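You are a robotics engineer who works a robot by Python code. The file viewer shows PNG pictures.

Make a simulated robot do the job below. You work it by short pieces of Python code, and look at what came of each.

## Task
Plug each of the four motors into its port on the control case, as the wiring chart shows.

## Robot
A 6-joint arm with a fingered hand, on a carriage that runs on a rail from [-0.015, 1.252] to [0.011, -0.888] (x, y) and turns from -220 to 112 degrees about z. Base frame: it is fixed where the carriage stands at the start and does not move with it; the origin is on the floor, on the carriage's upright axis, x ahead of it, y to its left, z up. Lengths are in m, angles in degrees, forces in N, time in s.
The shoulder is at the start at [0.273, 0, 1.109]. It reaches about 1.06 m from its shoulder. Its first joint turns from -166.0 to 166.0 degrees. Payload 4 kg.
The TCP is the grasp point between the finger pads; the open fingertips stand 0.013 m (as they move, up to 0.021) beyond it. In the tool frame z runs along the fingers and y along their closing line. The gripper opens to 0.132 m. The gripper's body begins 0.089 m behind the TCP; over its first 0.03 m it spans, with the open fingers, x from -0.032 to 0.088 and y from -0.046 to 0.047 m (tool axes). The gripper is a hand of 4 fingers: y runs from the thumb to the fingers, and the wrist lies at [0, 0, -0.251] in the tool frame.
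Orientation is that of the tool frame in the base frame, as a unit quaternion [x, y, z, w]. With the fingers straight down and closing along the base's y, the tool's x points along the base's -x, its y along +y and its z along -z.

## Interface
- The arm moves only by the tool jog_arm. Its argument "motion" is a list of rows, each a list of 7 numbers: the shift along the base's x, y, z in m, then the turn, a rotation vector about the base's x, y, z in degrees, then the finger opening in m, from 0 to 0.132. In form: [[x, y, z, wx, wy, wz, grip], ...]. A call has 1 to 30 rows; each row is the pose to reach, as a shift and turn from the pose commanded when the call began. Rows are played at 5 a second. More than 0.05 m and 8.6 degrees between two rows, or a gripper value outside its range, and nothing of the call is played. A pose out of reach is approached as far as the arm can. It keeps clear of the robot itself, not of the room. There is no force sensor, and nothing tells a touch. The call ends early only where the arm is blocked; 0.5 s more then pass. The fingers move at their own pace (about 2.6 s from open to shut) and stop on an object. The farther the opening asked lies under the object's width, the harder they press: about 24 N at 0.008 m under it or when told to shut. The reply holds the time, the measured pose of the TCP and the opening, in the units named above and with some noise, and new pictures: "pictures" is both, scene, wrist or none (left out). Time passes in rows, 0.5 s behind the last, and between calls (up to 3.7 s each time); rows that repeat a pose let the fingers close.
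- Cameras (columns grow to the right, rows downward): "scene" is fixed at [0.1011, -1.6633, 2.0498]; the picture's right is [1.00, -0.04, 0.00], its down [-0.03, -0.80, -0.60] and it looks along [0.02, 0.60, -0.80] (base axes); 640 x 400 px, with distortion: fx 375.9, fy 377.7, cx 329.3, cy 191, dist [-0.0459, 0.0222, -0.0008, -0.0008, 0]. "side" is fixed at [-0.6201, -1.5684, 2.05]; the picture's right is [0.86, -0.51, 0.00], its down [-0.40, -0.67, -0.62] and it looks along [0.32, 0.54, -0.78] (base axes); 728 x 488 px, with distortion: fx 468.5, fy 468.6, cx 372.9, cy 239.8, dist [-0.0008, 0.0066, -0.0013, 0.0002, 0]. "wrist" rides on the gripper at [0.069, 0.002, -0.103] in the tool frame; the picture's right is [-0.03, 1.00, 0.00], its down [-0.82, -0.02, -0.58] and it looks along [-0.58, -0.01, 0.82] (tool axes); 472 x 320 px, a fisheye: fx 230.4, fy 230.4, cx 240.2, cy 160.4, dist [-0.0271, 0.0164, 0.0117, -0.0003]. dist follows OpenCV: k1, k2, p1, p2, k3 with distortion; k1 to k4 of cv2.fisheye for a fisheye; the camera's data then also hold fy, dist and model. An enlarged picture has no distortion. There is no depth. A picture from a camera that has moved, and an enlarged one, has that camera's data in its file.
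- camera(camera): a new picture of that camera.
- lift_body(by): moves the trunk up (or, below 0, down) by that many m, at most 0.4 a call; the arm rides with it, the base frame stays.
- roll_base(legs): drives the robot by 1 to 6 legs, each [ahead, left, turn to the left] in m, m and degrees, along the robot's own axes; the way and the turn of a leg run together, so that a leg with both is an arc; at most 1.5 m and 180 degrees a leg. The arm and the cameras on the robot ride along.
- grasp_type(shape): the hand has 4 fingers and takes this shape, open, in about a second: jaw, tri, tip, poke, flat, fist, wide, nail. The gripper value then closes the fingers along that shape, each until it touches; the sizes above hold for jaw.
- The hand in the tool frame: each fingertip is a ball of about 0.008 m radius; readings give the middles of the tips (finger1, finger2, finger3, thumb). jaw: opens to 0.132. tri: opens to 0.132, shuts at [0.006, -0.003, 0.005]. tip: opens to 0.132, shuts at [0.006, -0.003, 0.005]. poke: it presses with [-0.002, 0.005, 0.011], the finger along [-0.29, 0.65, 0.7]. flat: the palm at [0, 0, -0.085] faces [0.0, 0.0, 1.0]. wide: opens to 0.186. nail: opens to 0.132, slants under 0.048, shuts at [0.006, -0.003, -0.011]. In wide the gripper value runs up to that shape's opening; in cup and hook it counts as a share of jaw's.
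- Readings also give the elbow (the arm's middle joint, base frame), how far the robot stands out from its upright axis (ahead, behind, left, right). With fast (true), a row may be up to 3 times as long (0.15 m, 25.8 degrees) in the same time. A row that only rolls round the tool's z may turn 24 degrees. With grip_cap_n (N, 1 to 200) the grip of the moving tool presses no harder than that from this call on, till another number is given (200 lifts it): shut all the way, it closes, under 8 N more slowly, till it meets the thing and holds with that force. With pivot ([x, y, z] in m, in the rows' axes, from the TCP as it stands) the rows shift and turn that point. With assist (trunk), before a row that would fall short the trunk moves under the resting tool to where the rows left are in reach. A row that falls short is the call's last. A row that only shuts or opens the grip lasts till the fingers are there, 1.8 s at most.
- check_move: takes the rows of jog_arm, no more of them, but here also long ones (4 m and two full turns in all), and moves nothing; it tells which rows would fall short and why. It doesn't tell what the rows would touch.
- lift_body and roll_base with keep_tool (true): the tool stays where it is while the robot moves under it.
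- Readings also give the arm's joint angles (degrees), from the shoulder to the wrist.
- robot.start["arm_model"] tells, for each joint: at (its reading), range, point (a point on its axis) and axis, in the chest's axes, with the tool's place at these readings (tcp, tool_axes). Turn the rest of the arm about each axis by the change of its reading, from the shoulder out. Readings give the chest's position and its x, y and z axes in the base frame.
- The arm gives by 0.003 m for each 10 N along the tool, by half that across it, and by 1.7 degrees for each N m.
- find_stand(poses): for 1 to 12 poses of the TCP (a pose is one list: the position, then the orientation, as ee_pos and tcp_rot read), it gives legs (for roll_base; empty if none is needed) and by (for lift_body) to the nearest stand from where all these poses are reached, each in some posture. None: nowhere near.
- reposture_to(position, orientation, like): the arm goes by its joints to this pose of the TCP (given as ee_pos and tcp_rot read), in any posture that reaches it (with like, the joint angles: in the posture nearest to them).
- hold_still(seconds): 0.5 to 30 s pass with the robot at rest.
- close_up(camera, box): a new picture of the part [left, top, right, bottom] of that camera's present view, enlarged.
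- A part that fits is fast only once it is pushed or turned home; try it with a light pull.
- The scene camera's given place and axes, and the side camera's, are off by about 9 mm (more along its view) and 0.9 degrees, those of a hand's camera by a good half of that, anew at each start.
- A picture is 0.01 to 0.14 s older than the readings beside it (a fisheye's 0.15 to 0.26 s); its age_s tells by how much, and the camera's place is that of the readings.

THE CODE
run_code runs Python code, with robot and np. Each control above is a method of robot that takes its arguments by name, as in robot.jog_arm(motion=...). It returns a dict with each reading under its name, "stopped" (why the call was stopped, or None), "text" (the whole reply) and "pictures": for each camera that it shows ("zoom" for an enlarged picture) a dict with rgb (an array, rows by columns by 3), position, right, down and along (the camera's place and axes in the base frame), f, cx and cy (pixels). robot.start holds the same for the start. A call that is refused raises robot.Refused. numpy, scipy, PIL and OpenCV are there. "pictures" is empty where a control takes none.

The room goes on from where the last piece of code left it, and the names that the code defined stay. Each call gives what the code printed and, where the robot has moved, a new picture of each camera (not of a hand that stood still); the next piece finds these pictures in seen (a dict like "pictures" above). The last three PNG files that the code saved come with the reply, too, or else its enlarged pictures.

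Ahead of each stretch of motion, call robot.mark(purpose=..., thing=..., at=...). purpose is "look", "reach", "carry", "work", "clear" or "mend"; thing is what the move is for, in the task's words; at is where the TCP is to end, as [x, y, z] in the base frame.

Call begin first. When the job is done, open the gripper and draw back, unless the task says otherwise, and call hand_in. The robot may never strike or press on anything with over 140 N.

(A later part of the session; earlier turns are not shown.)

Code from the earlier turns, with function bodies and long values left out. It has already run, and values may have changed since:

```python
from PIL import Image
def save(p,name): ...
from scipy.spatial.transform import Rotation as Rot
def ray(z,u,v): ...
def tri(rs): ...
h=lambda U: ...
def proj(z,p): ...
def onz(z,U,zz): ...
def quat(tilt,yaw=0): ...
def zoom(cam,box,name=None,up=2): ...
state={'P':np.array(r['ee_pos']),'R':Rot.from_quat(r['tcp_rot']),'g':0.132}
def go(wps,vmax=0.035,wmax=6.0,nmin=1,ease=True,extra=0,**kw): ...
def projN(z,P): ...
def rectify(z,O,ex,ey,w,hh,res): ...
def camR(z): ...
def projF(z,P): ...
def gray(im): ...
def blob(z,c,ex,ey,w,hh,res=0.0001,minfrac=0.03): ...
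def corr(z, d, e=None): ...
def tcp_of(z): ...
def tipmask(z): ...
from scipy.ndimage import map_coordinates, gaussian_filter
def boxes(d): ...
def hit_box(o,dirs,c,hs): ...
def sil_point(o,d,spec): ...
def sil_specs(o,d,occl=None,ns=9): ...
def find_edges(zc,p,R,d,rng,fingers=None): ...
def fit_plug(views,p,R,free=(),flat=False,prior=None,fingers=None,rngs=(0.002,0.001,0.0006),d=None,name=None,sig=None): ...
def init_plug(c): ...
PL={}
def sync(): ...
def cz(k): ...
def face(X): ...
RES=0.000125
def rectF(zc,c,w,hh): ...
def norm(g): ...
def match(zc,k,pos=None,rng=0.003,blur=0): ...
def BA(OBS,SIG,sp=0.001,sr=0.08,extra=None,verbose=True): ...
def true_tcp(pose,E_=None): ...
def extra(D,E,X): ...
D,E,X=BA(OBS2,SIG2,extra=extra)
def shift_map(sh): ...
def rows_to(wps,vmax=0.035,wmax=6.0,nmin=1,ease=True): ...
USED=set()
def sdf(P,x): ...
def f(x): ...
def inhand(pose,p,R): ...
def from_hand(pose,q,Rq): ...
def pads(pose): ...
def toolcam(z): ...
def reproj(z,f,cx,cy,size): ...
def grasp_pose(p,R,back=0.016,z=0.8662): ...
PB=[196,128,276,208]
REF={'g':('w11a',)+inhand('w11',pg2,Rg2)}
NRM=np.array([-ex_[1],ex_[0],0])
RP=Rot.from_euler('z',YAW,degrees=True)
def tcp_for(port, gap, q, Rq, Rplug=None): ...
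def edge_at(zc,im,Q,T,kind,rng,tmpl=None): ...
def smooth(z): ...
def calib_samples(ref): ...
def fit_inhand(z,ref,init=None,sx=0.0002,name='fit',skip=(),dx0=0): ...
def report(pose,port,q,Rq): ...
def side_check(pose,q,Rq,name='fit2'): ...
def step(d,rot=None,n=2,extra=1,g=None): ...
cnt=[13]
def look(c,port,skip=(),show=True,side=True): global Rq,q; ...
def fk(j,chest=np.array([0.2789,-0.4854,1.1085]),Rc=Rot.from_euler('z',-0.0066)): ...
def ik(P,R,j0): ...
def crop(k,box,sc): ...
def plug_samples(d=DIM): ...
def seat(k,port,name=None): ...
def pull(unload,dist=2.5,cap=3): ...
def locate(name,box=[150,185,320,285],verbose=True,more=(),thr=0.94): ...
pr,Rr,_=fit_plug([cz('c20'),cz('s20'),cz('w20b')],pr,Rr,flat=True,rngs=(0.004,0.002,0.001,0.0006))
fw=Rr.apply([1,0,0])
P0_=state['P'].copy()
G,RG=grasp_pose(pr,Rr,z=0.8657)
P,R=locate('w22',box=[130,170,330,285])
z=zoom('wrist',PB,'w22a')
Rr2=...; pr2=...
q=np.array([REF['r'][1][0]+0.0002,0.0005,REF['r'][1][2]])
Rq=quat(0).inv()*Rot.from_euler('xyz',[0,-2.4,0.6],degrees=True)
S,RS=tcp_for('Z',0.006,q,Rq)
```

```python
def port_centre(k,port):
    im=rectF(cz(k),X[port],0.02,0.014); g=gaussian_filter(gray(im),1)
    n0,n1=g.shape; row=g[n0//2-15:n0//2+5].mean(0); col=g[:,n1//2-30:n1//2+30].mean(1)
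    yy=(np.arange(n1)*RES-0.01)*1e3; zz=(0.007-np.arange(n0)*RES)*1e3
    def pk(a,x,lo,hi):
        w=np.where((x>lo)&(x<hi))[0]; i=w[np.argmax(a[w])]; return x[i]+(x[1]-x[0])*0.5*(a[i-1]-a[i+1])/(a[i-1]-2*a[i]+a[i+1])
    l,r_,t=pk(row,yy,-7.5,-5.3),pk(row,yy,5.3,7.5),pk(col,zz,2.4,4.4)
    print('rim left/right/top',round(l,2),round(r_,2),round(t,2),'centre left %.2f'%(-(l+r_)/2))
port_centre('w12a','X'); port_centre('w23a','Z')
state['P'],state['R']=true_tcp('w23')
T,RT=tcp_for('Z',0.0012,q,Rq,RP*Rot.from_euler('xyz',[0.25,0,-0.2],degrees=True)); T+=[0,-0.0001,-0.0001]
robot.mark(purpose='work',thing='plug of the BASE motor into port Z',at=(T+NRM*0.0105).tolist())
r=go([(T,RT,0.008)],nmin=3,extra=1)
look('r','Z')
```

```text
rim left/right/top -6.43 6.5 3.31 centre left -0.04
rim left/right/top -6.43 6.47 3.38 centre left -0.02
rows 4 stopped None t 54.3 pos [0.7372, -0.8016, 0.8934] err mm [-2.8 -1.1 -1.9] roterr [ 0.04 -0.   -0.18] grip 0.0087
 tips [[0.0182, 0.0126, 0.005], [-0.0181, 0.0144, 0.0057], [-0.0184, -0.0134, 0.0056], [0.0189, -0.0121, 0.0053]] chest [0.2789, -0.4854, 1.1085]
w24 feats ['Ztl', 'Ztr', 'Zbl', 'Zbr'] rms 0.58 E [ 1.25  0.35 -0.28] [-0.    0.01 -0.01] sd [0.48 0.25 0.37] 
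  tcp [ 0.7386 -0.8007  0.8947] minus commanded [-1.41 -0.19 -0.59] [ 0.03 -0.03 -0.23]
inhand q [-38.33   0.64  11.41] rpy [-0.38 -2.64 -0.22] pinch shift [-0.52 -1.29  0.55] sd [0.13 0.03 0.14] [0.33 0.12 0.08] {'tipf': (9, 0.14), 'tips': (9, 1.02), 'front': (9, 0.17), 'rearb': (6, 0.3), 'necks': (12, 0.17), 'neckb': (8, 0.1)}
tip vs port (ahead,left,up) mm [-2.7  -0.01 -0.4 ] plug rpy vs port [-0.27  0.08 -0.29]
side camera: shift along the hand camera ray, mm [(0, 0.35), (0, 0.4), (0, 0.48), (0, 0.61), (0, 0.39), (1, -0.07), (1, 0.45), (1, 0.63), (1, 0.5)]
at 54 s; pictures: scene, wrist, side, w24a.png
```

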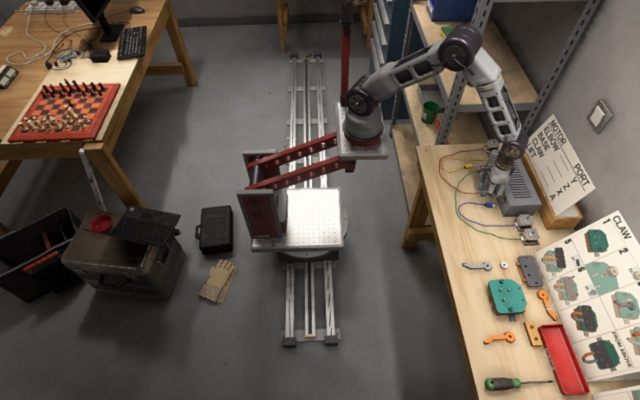

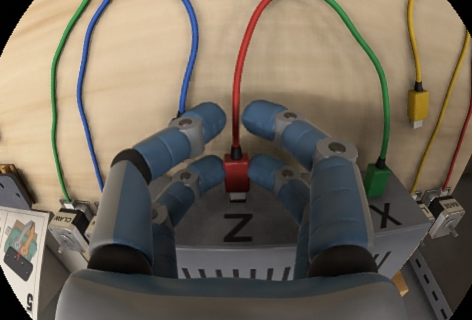

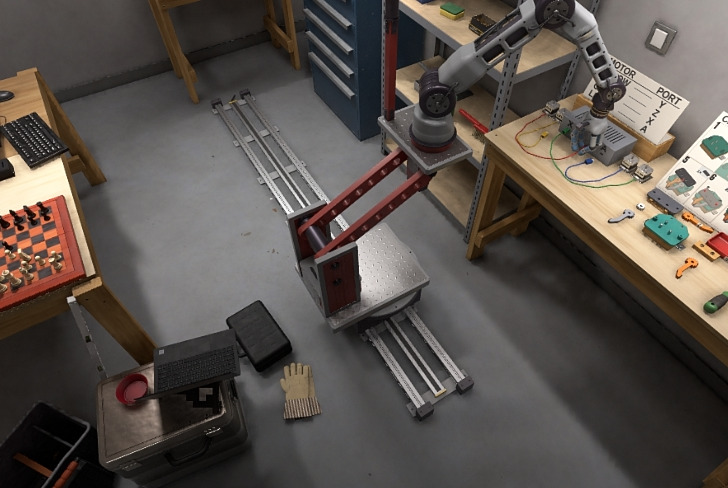

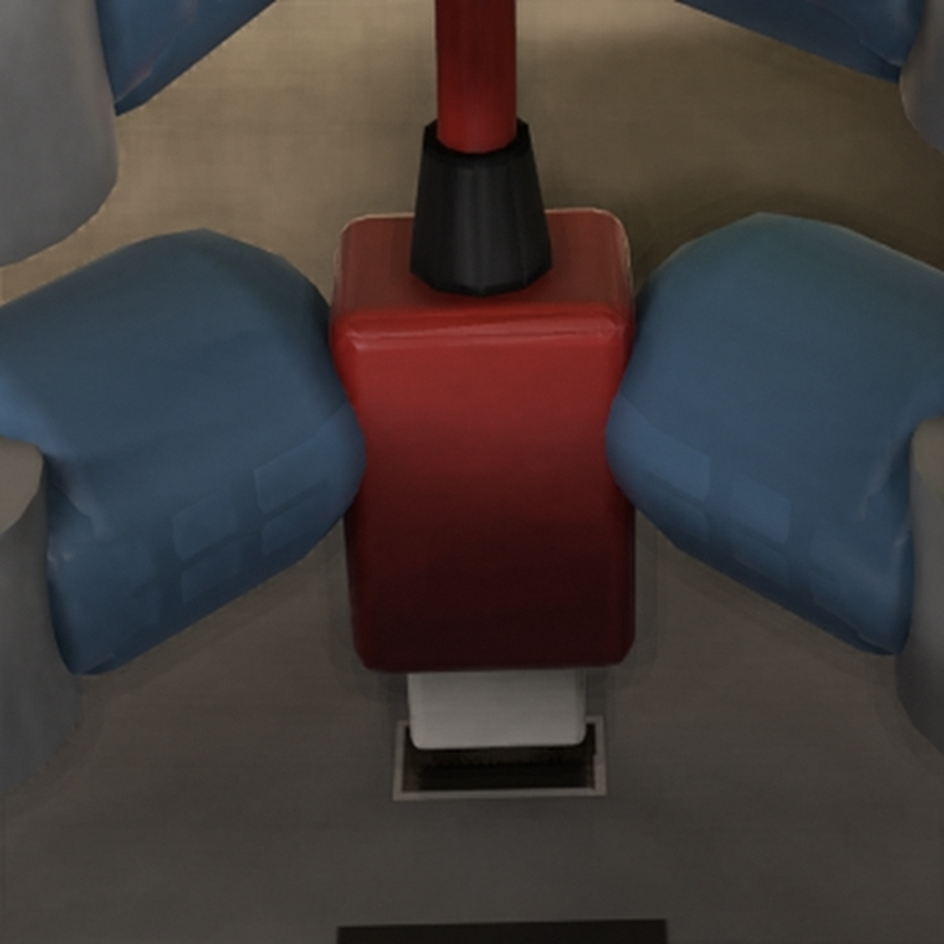

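```python
r=step([4.8,-0.2,0.3],n=3,extra=1)
look('r','Z',skip=('tipf',))
```

```text
rows 4 stopped None t 55.3 pos [0.7426, -0.803, 0.8951] err mm [-2.2 -2.3 -0.5] roterr [ 0.04  0.11 -0.18] grip 0.0086
 tips [[0.0182, 0.0126, 0.005], [-0.0181, 0.0144, 0.0057], [-0.0184, -0.0134, 0.0056], [0.0189, -0.0121, 0.0053]] chest [0.2788, -0.4854, 1.1085]
w25 feats ['Ztl', 'Ztr', 'Zbl', 'Zbr'] rms 0.62 E [ 0.74  0.72 -1.68] [-0.    0.03 -0.01] sd [0.47 0.25 0.4 ] 
  tcp [ 0.7433 -0.801   0.8947] minus commanded [-1.56 -0.33 -0.88] [-0.    0.04 -0.23]
inhand q [-38.15   0.52  11.6 ] rpy [-0.9  -2.13 -0.03] pinch shift [-0.36 -1.43  0.59] sd [0.15 0.03 0.14] [0.43 0.17 0.07] {'tips': (10, 0.97), 'front': (9, 0.15), 'rearb': (6, 0.37), 'necks': (12, 0.11), 'neckb': (8, 0.1)}
tip vs port (ahead,left,up) mm [ 1.73 -0.43 -0.7 ] plug rpy vs port [-0.81  0.66 -0.09]
side camera: shift along the hand camera ray, mm [(0, -0.56), (0, -0.34), (0, -0.29), (0, -0.25), (0, -0.3), (1, -2.86), (1, -2.54), (1, -1.99), (1, -2.33)]
at 55 s; pictures: scene, wrist, side, w25a.png
```

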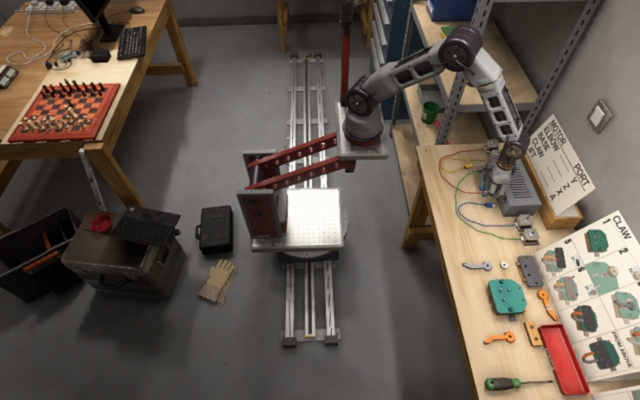

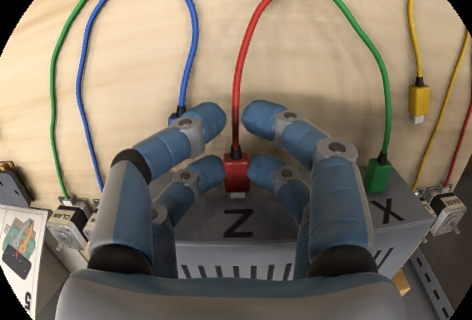

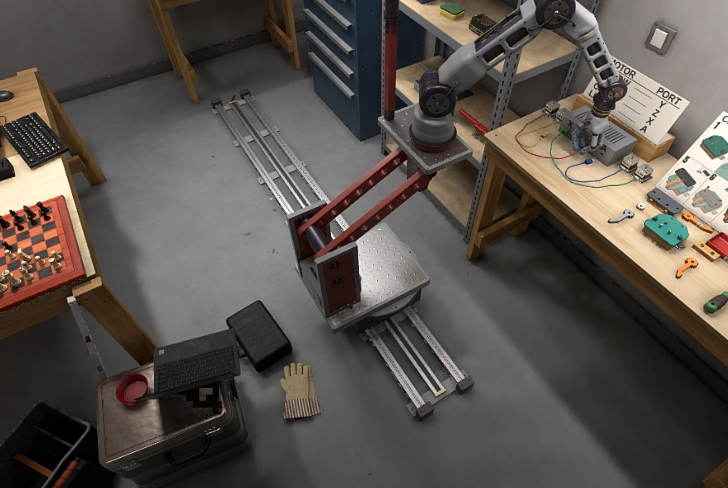

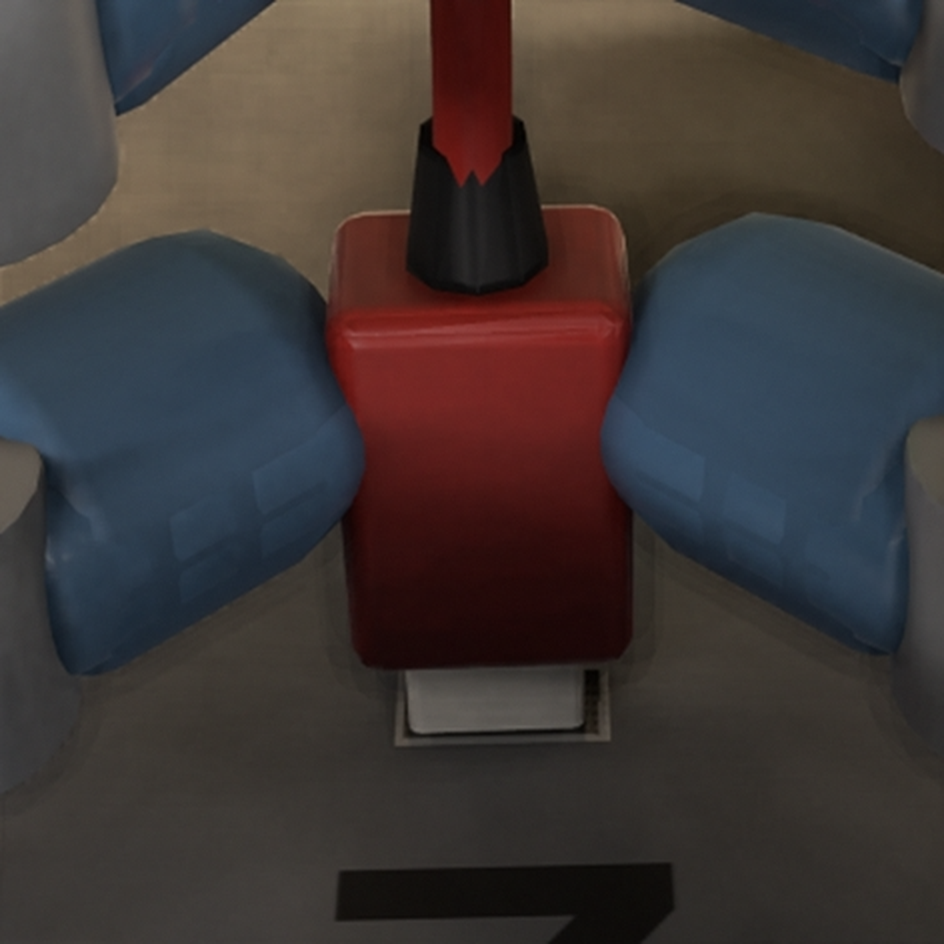

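```python
USED.add('Z')
r=step([10.8,0.4,0.1],n=6,extra=1)
look('r','Z',skip=('tipf','tips','front'),side=False)
b=seat('w%da'%cnt[0],'Z'); Image.fromarray(b).resize((640,720),Image.BICUBIC).save('cmp.png')
zoom('side',[530,125,620,185],'s26')
```

```text
rows 7 stopped None t 57.2 pos [0.7494, -0.8022, 0.8953] err mm [-6.2 -2.1 -0.4] roterr [ 0.03  0.23 -0.29] grip 0.0086
 tips [[0.0182, 0.0126, 0.005], [-0.0176, 0.0129, 0.0064], [-0.0184, -0.0134, 0.0056], [0.0189, -0.0121, 0.0053]] chest [0.2786, -0.4854, 1.1085]
w26 feats ['Ztl', 'Ztr', 'Zbl'] rms 1.27 E [ 1.35  0.26 -1.17] [-0.04 -0.01 -0.02] sd [0.55 0.26 0.49] 
  tcp [ 0.7517 -0.8002  0.8956] minus commanded [-3.88 -0.03 -0.08] [ 0.12  0.22 -0.35]
inhand q [-37.36   0.11  12.37] rpy [-0.14 -0.37 -0.07] pinch shift [ 0.34 -1.88  0.85] sd [0.23 0.2  0.39] [0.8  0.28 0.39] {'rearb': (6, 0.09), 'necks': (12, 0.19), 'neckb': (8, 0.17)}
tip vs port (ahead,left,up) mm [ 9.34 -0.19 -0.96] plug rpy vs port [ 0.08  2.6  -0.24]
w26a body edge seen at 5.25 mm, letter foot at 14.38 mm, between 9.12
at 57 s; pictures: scene, wrist, side, w26a.png, cmp.png, s26.png
```

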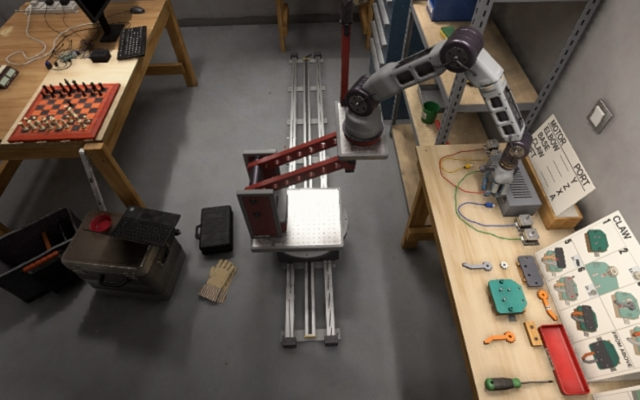

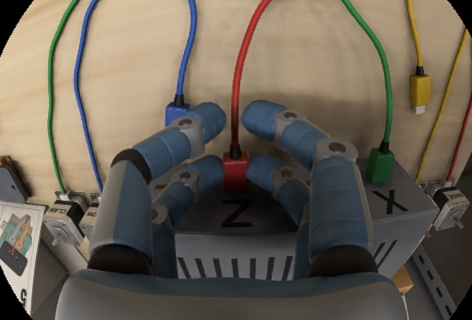

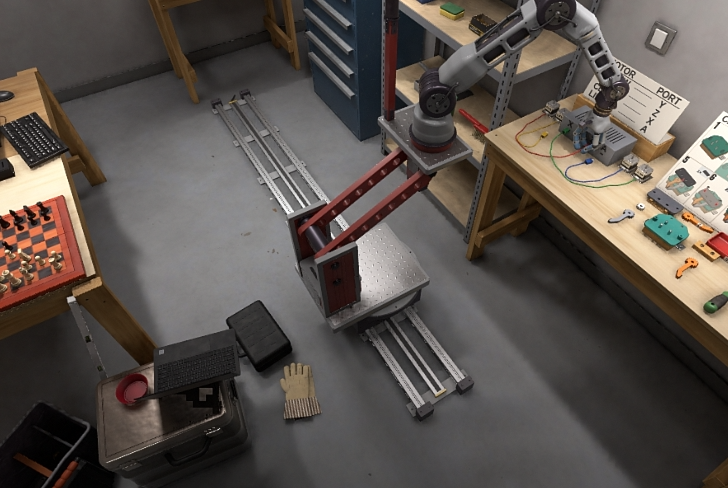

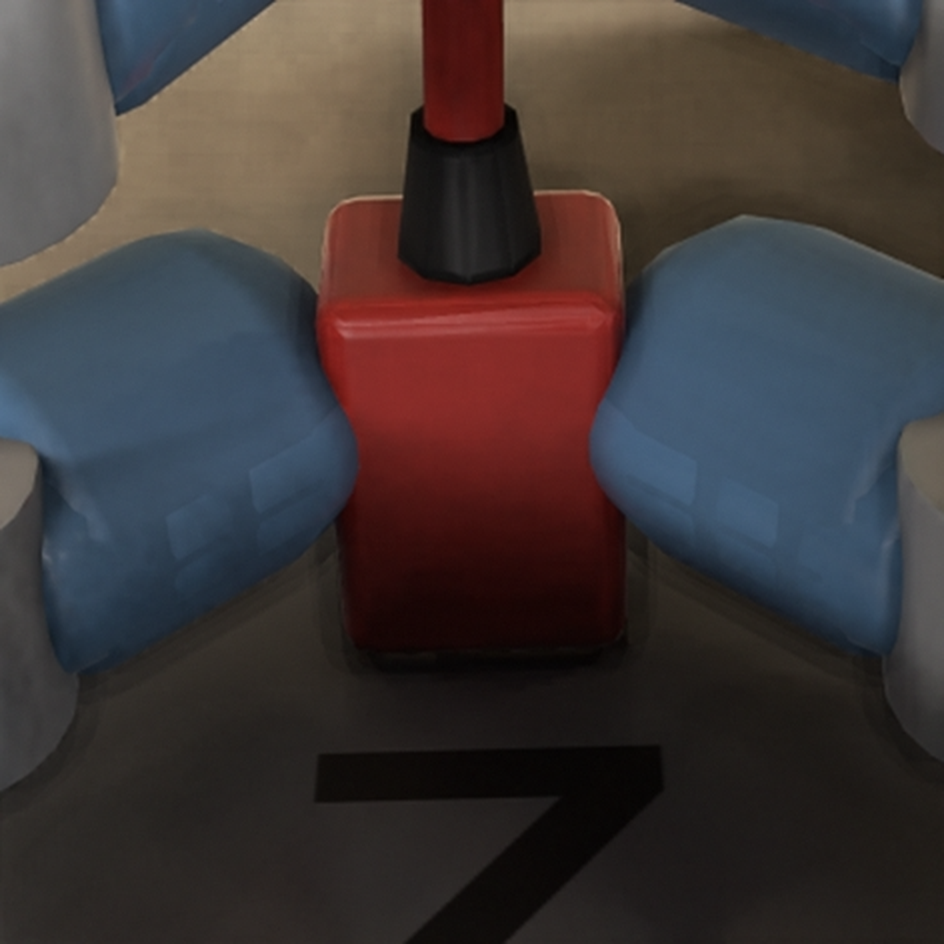

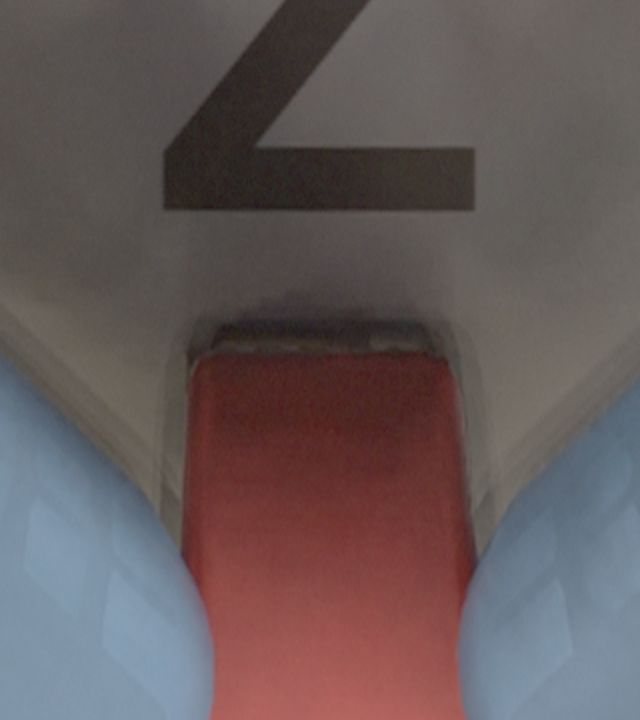

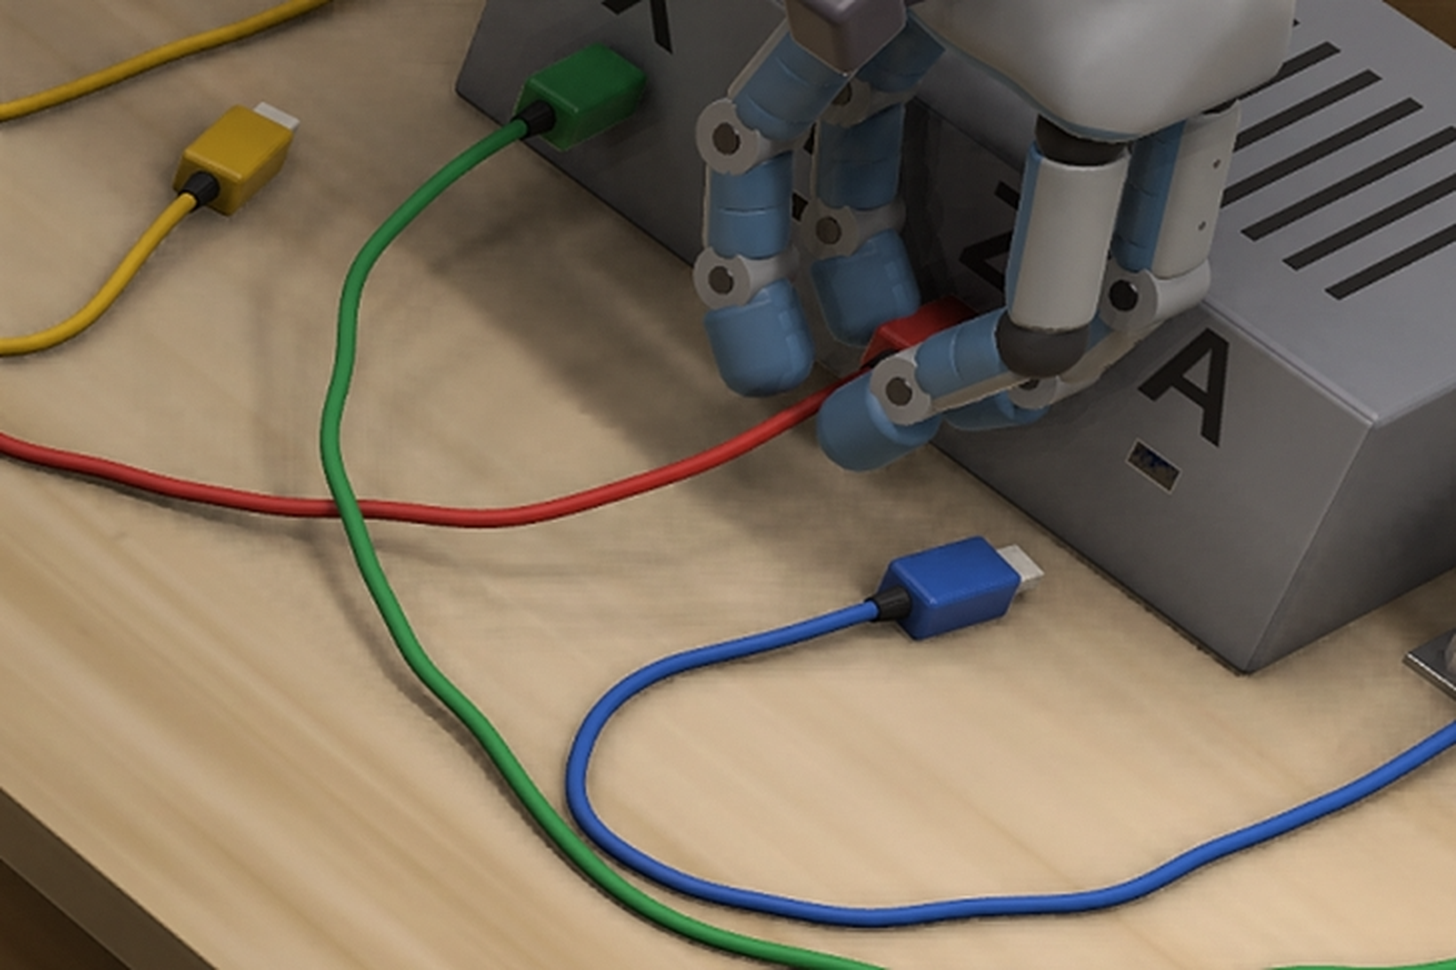

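```python
r=pull(2.6,3.4)
look('r','Z',skip=('tipf','tips','front'),side=False)
b=seat('w%da'%cnt[0],'Z')
zoom('scene',[455,170,515,225],'c27'); zoom('side',[555,135,615,180],'s27')
pb,Rb,_=fit_plug([cz('c27'),cz('s27')],PL['b'][0]+[0.008,-0.001,0],Rot.from_euler('z',-3,degrees=True),flat=True,rngs=(0.004,0.003,0.0015,0.0008),name='fit')
```

```text
rows 5 stopped None t 58.4 pos [0.7488, -0.8012, 0.8944] err mm [-0.8 -1.  -1.3] roterr [-0.18  0.11  0.17] grip 0.0086
 tips [[0.0182, 0.0126, 0.005], [-0.0174, 0.0129, 0.0051], [-0.0184, -0.0134, 0.0056], [0.0189, -0.0121, 0.0053]] chest [0.279, -0.4854, 1.1084]
w27 feats ['Ztl', 'Ztr', 'Zbl'] rms 0.84 E [2.26 2.07 1.19] [-0.02 -0.03  0.01] sd [0.58 0.25 0.49] 
  tcp [ 0.7505 -0.8001  0.8953] minus commanded [ 0.9   0.13 -0.35] [-0.13  0.08  0.15]
inhand q [-38.08  -0.18  11.4 ] rpy [ 0.87 -1.08 -0.76] pinch shift [-0.34 -2.03  0.08] sd [0.23 0.21 0.39] [0.84 0.28 0.42] {'rearb': (6, 0.08), 'necks': (12, 0.16), 'neckb': (8, 0.13)}
tip vs port (ahead,left,up) mm [ 8.93 -0.14 -0.07] plug rpy vs port [ 0.79  1.75 -0.44]
w27a body edge seen at 5.25 mm, letter foot at 14.38 mm, between 9.12
fit p [ 0.7612 -0.8454  0.854 ] rpy [-1.000e-02 -1.000e-02 -1.046e+01] n [60, 58] rms 0.58 sd mm [0.13 0.1  0.14] deg [0.11 0.11 0.28] {}
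at 58 s; pictures: scene, wrist, side, c27.png, s27.png, fit.png
```

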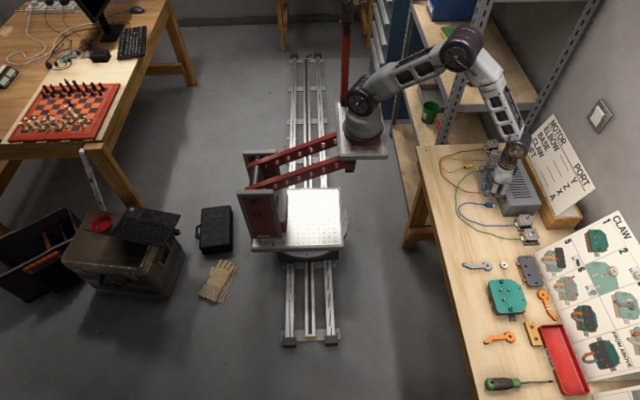

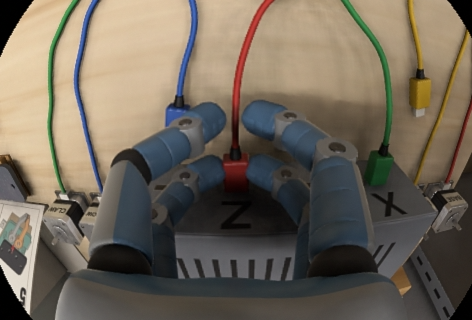

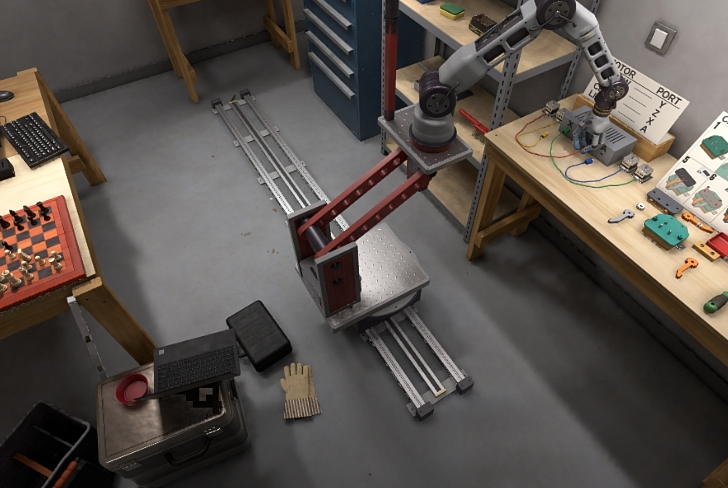

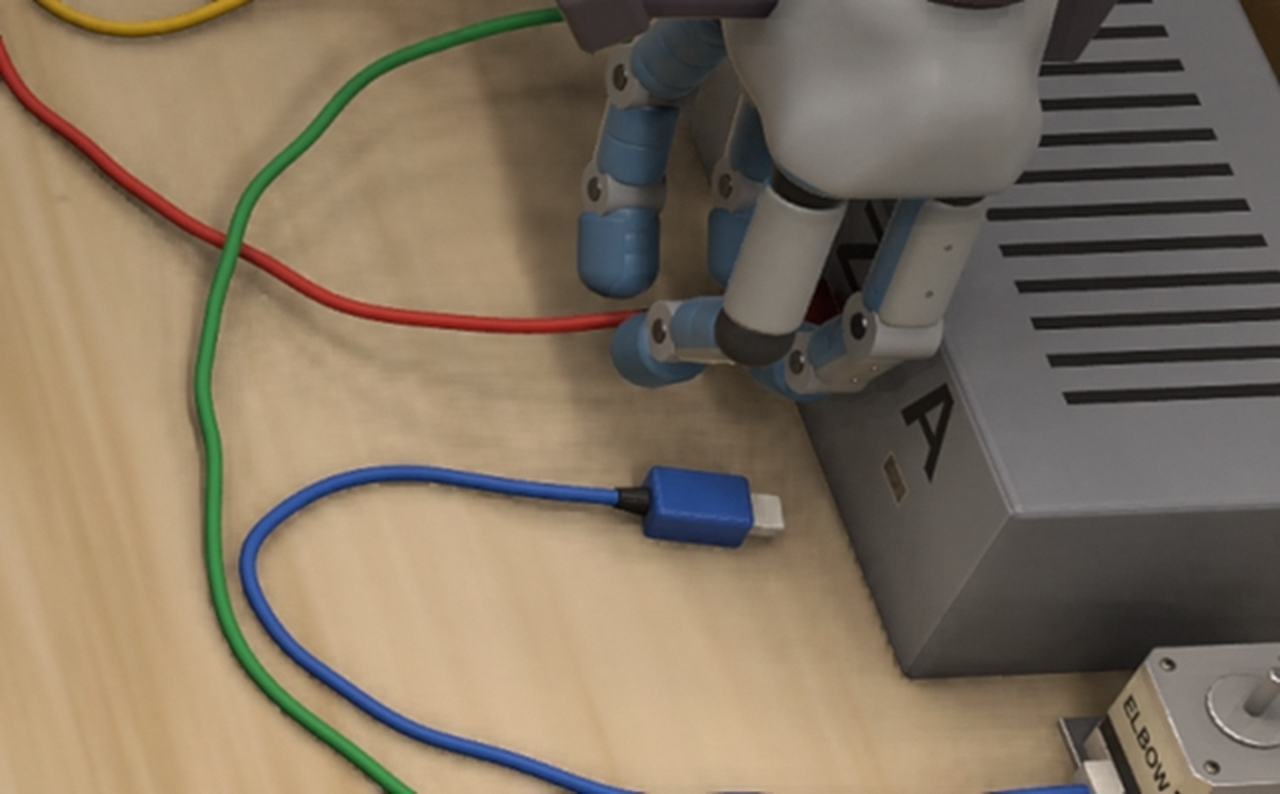

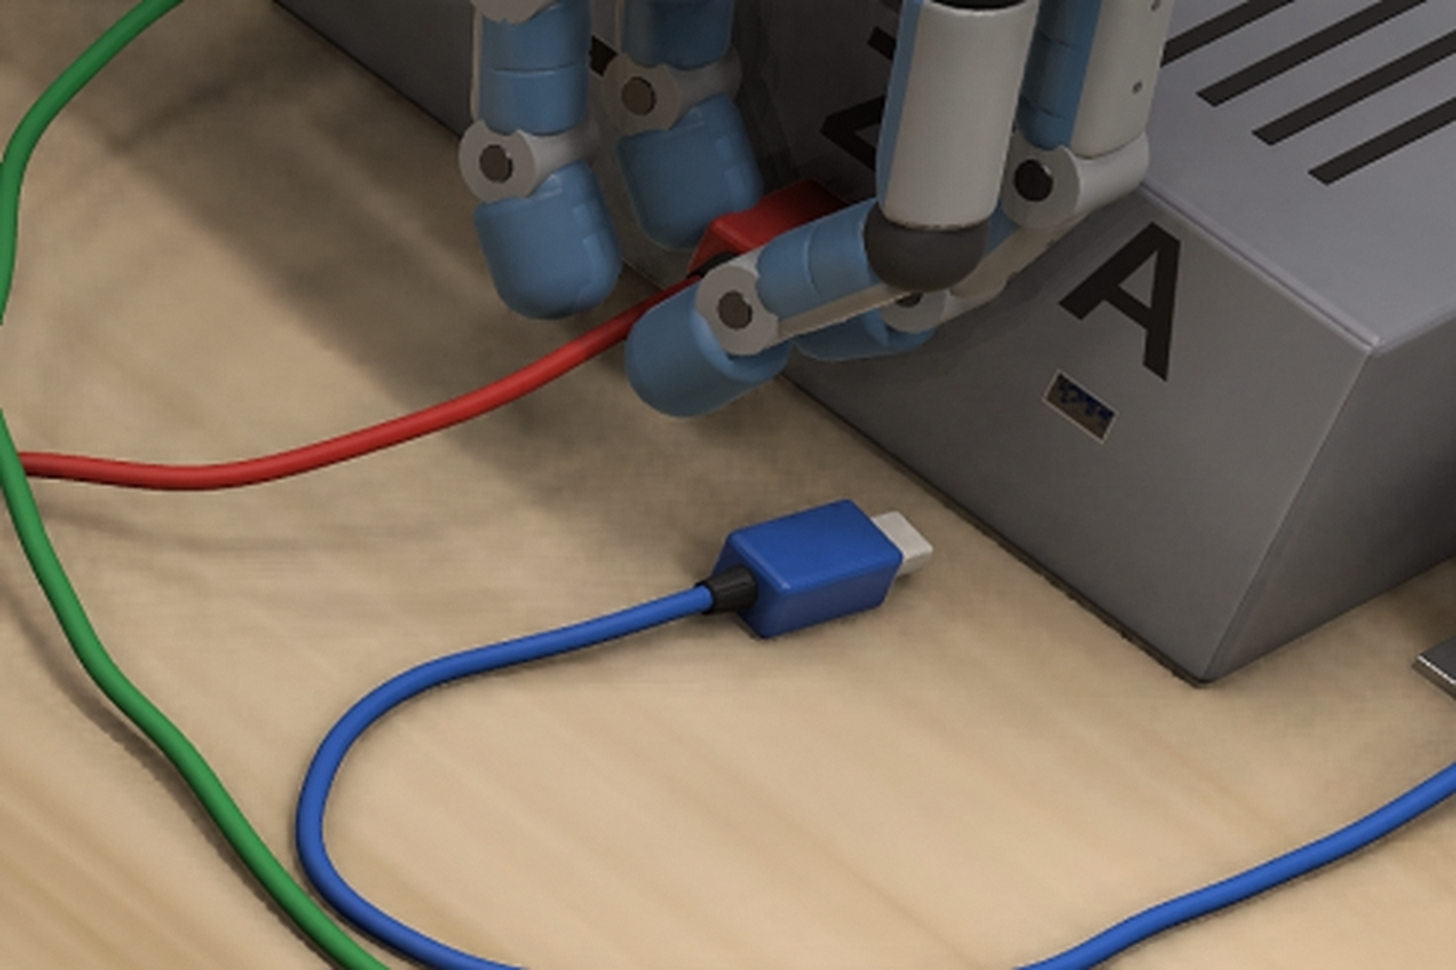

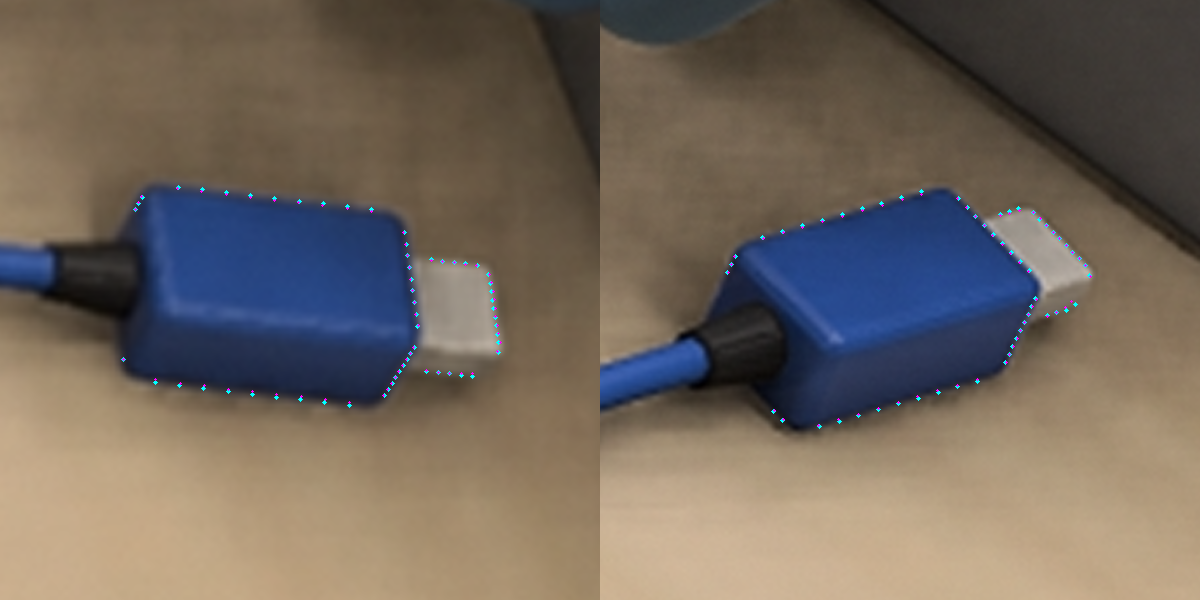

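```python
robot.mark(purpose='clear',thing='plug of the BASE motor',at=(state['P']+[-0.008,0,0.022]).tolist())
r=go([(state['P']+NRM*0.001,state['R'],0.026)],nmin=1,extra=2,grip_cap_n=200)
pin=pb+Rb.apply([-0.0195,0,0]); H0=np.array([pin[0]-0.021,pin[1]-0.0012,0.8657]); print(H0)
robot.mark(purpose='reach',thing='plug of the ELBOW motor',at=(H0+[0.003,-0.012,0]).tolist())
P0_=state['P'].copy()
r=go([(P0_+[-0.004,0,0.012],state['R'],0.026),(P0_+[-0.012,-0.008,0.025],quat(-1,0.5),0.026),(np.array([0.724,-0.836,0.913]),quat(0,0),0.026),(H0+[0,0,0.021],quat(0,0),0.026)],vmax=0.016,extra=1)
P,R=locate('w28',box=[185,175,310,275])
z=zoom('wrist',[196,110,276,195],'w28a'); z['pose']='w28'
pb2,Rb2,_=fit_plug([cz('w28a')],pb,Rb,flat=True,rngs=(0.002,0.001,0.0005),prior=lambda p,R:np.array([(p[2]-0.85435)/0.00002]))
zoom('side',[550,130,610,175],'s28')
```

```text
rows 3 stopped None t 59.9 pos [0.7498, -0.8006, 0.8922] err mm [-0.8 -0.4 -3.5] roterr [0.05 0.23 0.16] grip 0.0252
 tips [[0.0179, 0.0214, 0.0046], [-0.0176, 0.0142, 0.0032], [-0.0178, -0.015, 0.003], [0.0185, -0.0205, 0.0052]] chest [0.279, -0.4855, 1.1084]
[ 0.72105642 -0.8430767   0.8657    ]
rows 10 stopped None t 62.3 pos [0.7185, -0.8429, 0.8854] err mm [-2.6  0.2 -1.3] roterr [-0.11  0.11  0.11] grip 0.0259
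 tips [[0.0179, 0.0214, 0.0046], [-0.018, 0.021, 0.0056], [-0.018, -0.0209, 0.0051], [0.0185, -0.0205, 0.0052]] chest [0.2789, -0.4854, 1.1085]
w28 feats ['Ztr', 'Zbr', 'Atl', 'Atr', 'Abl', 'Abr'] rms 0.75 E [ 2.44  1.2  -0.26] [-0.08 -0.05  0.05] sd [0.29 0.34 0.28] 
  tcp [ 0.7209 -0.8429  0.8864] minus commanded [-0.13  0.19 -0.33] [-0.15  0.06  0.07]
fit p [ 0.7609 -0.8453  0.8544] rpy [  0.06  -0.02 -10.3 ] n [62] rms 1.7 sd mm [0.03 0.03 0.02] deg [0.13 0.11 0.13] {}
at 62 s; pictures: scene, wrist, side, w28a.png, s28.png
```

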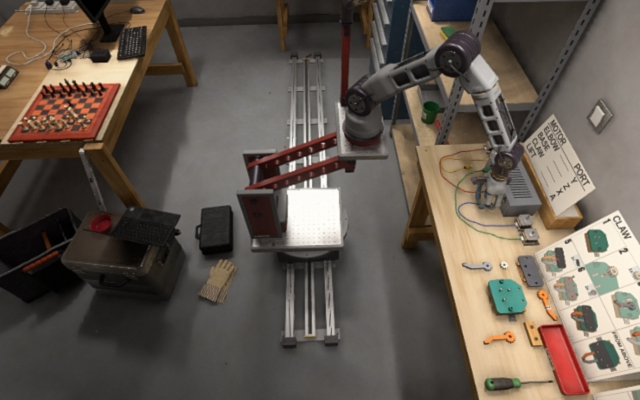

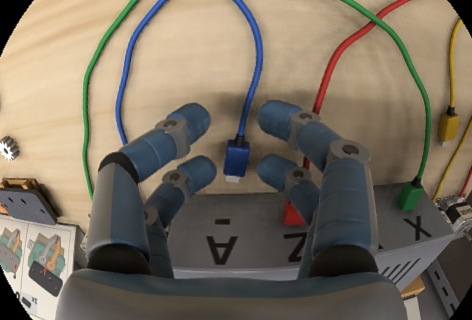

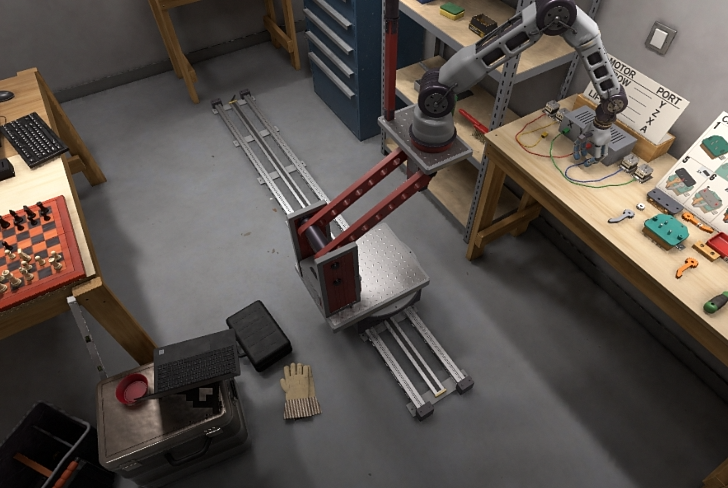

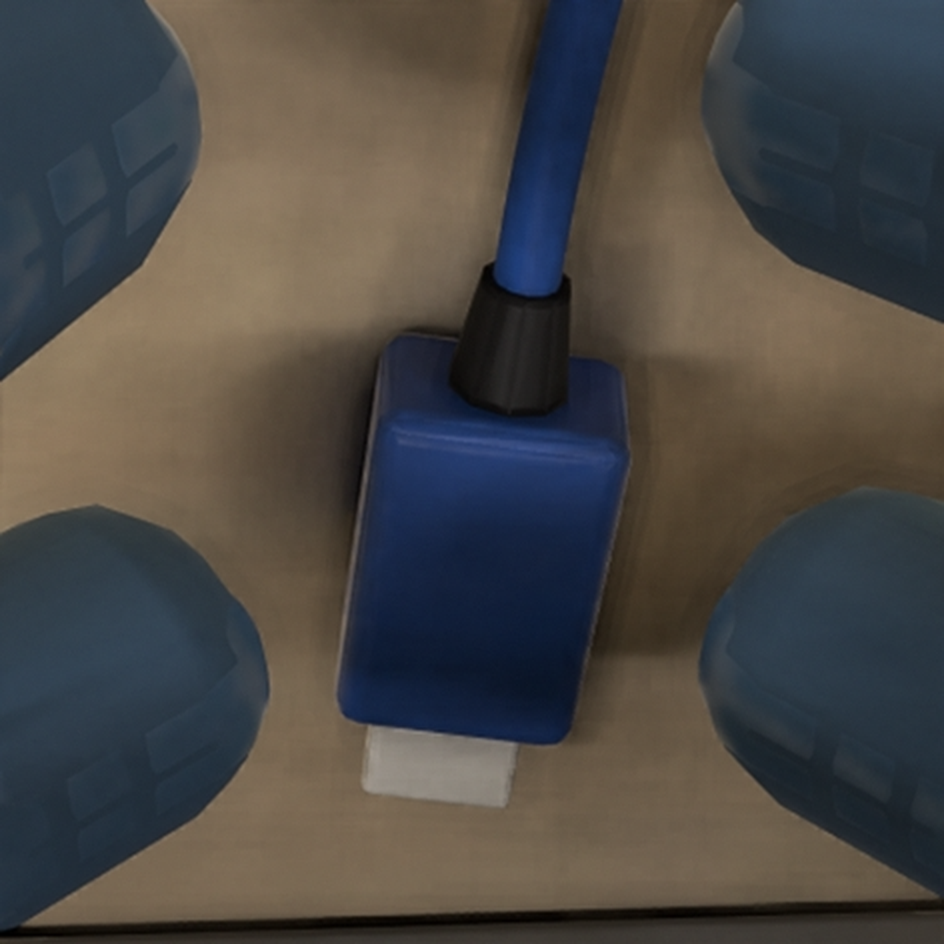

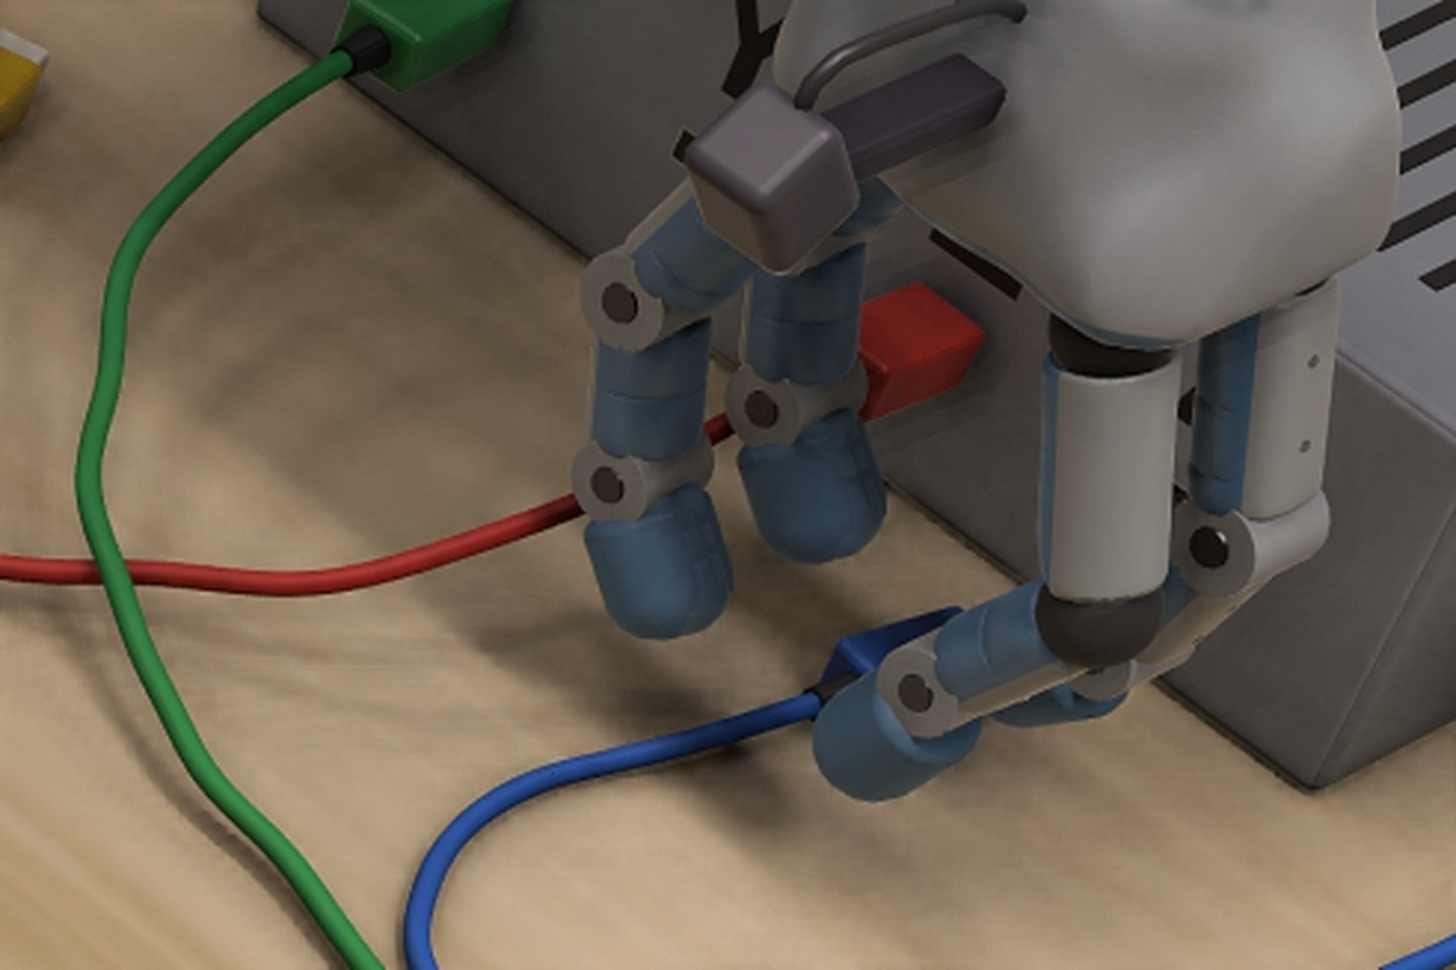

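```python
state['P'],state['R']=P,R
H1=np.array([P[0],P[1],0.8657])
r=go([(H1+[0,-0.0015,0.011],quat(0,0),0.026),(H1+[0,-0.003,0.002],quat(0,0),0.026),(H1+[0.0003,-0.007,0.0008],quat(0,0),0.026),(H1+[0.001,-0.014,0.0008],quat(0,0),0.026)],vmax=0.006,extra=1)
P,R=locate('w29',box=[185,175,310,275])
z=zoom('wrist',PB,'w29a'); z['pose']='w29'
zoom('side',[550,130,610,175],'s29')
```

```text
rows 9 stopped None t 64.3 pos [0.7207, -0.859, 0.8654] err mm [-1.2 -2.1 -1.1] roterr [-0.11  0.11  0.11] grip 0.0259
 tips [[0.0179, 0.0214, 0.0046], [-0.018, 0.021, 0.0056], [-0.018, -0.0209, 0.0051], [0.0185, -0.0205, 0.0052]] chest [0.2789, -0.4854, 1.1084]
w29 feats ['A', 'Abl', 'Abr'] rms 1.12 E [ 0.21  3.06 -0.4 ] [-0.04  0.03  0.03] sd [0.68 0.31 0.42] 
  tcp [ 0.7204 -0.8559  0.8673] minus commanded [-1.49  0.98  0.82] [-0.11  0.15  0.11]
at 64 s; pictures: scene, wrist, side, w29a.png, s29.png
```

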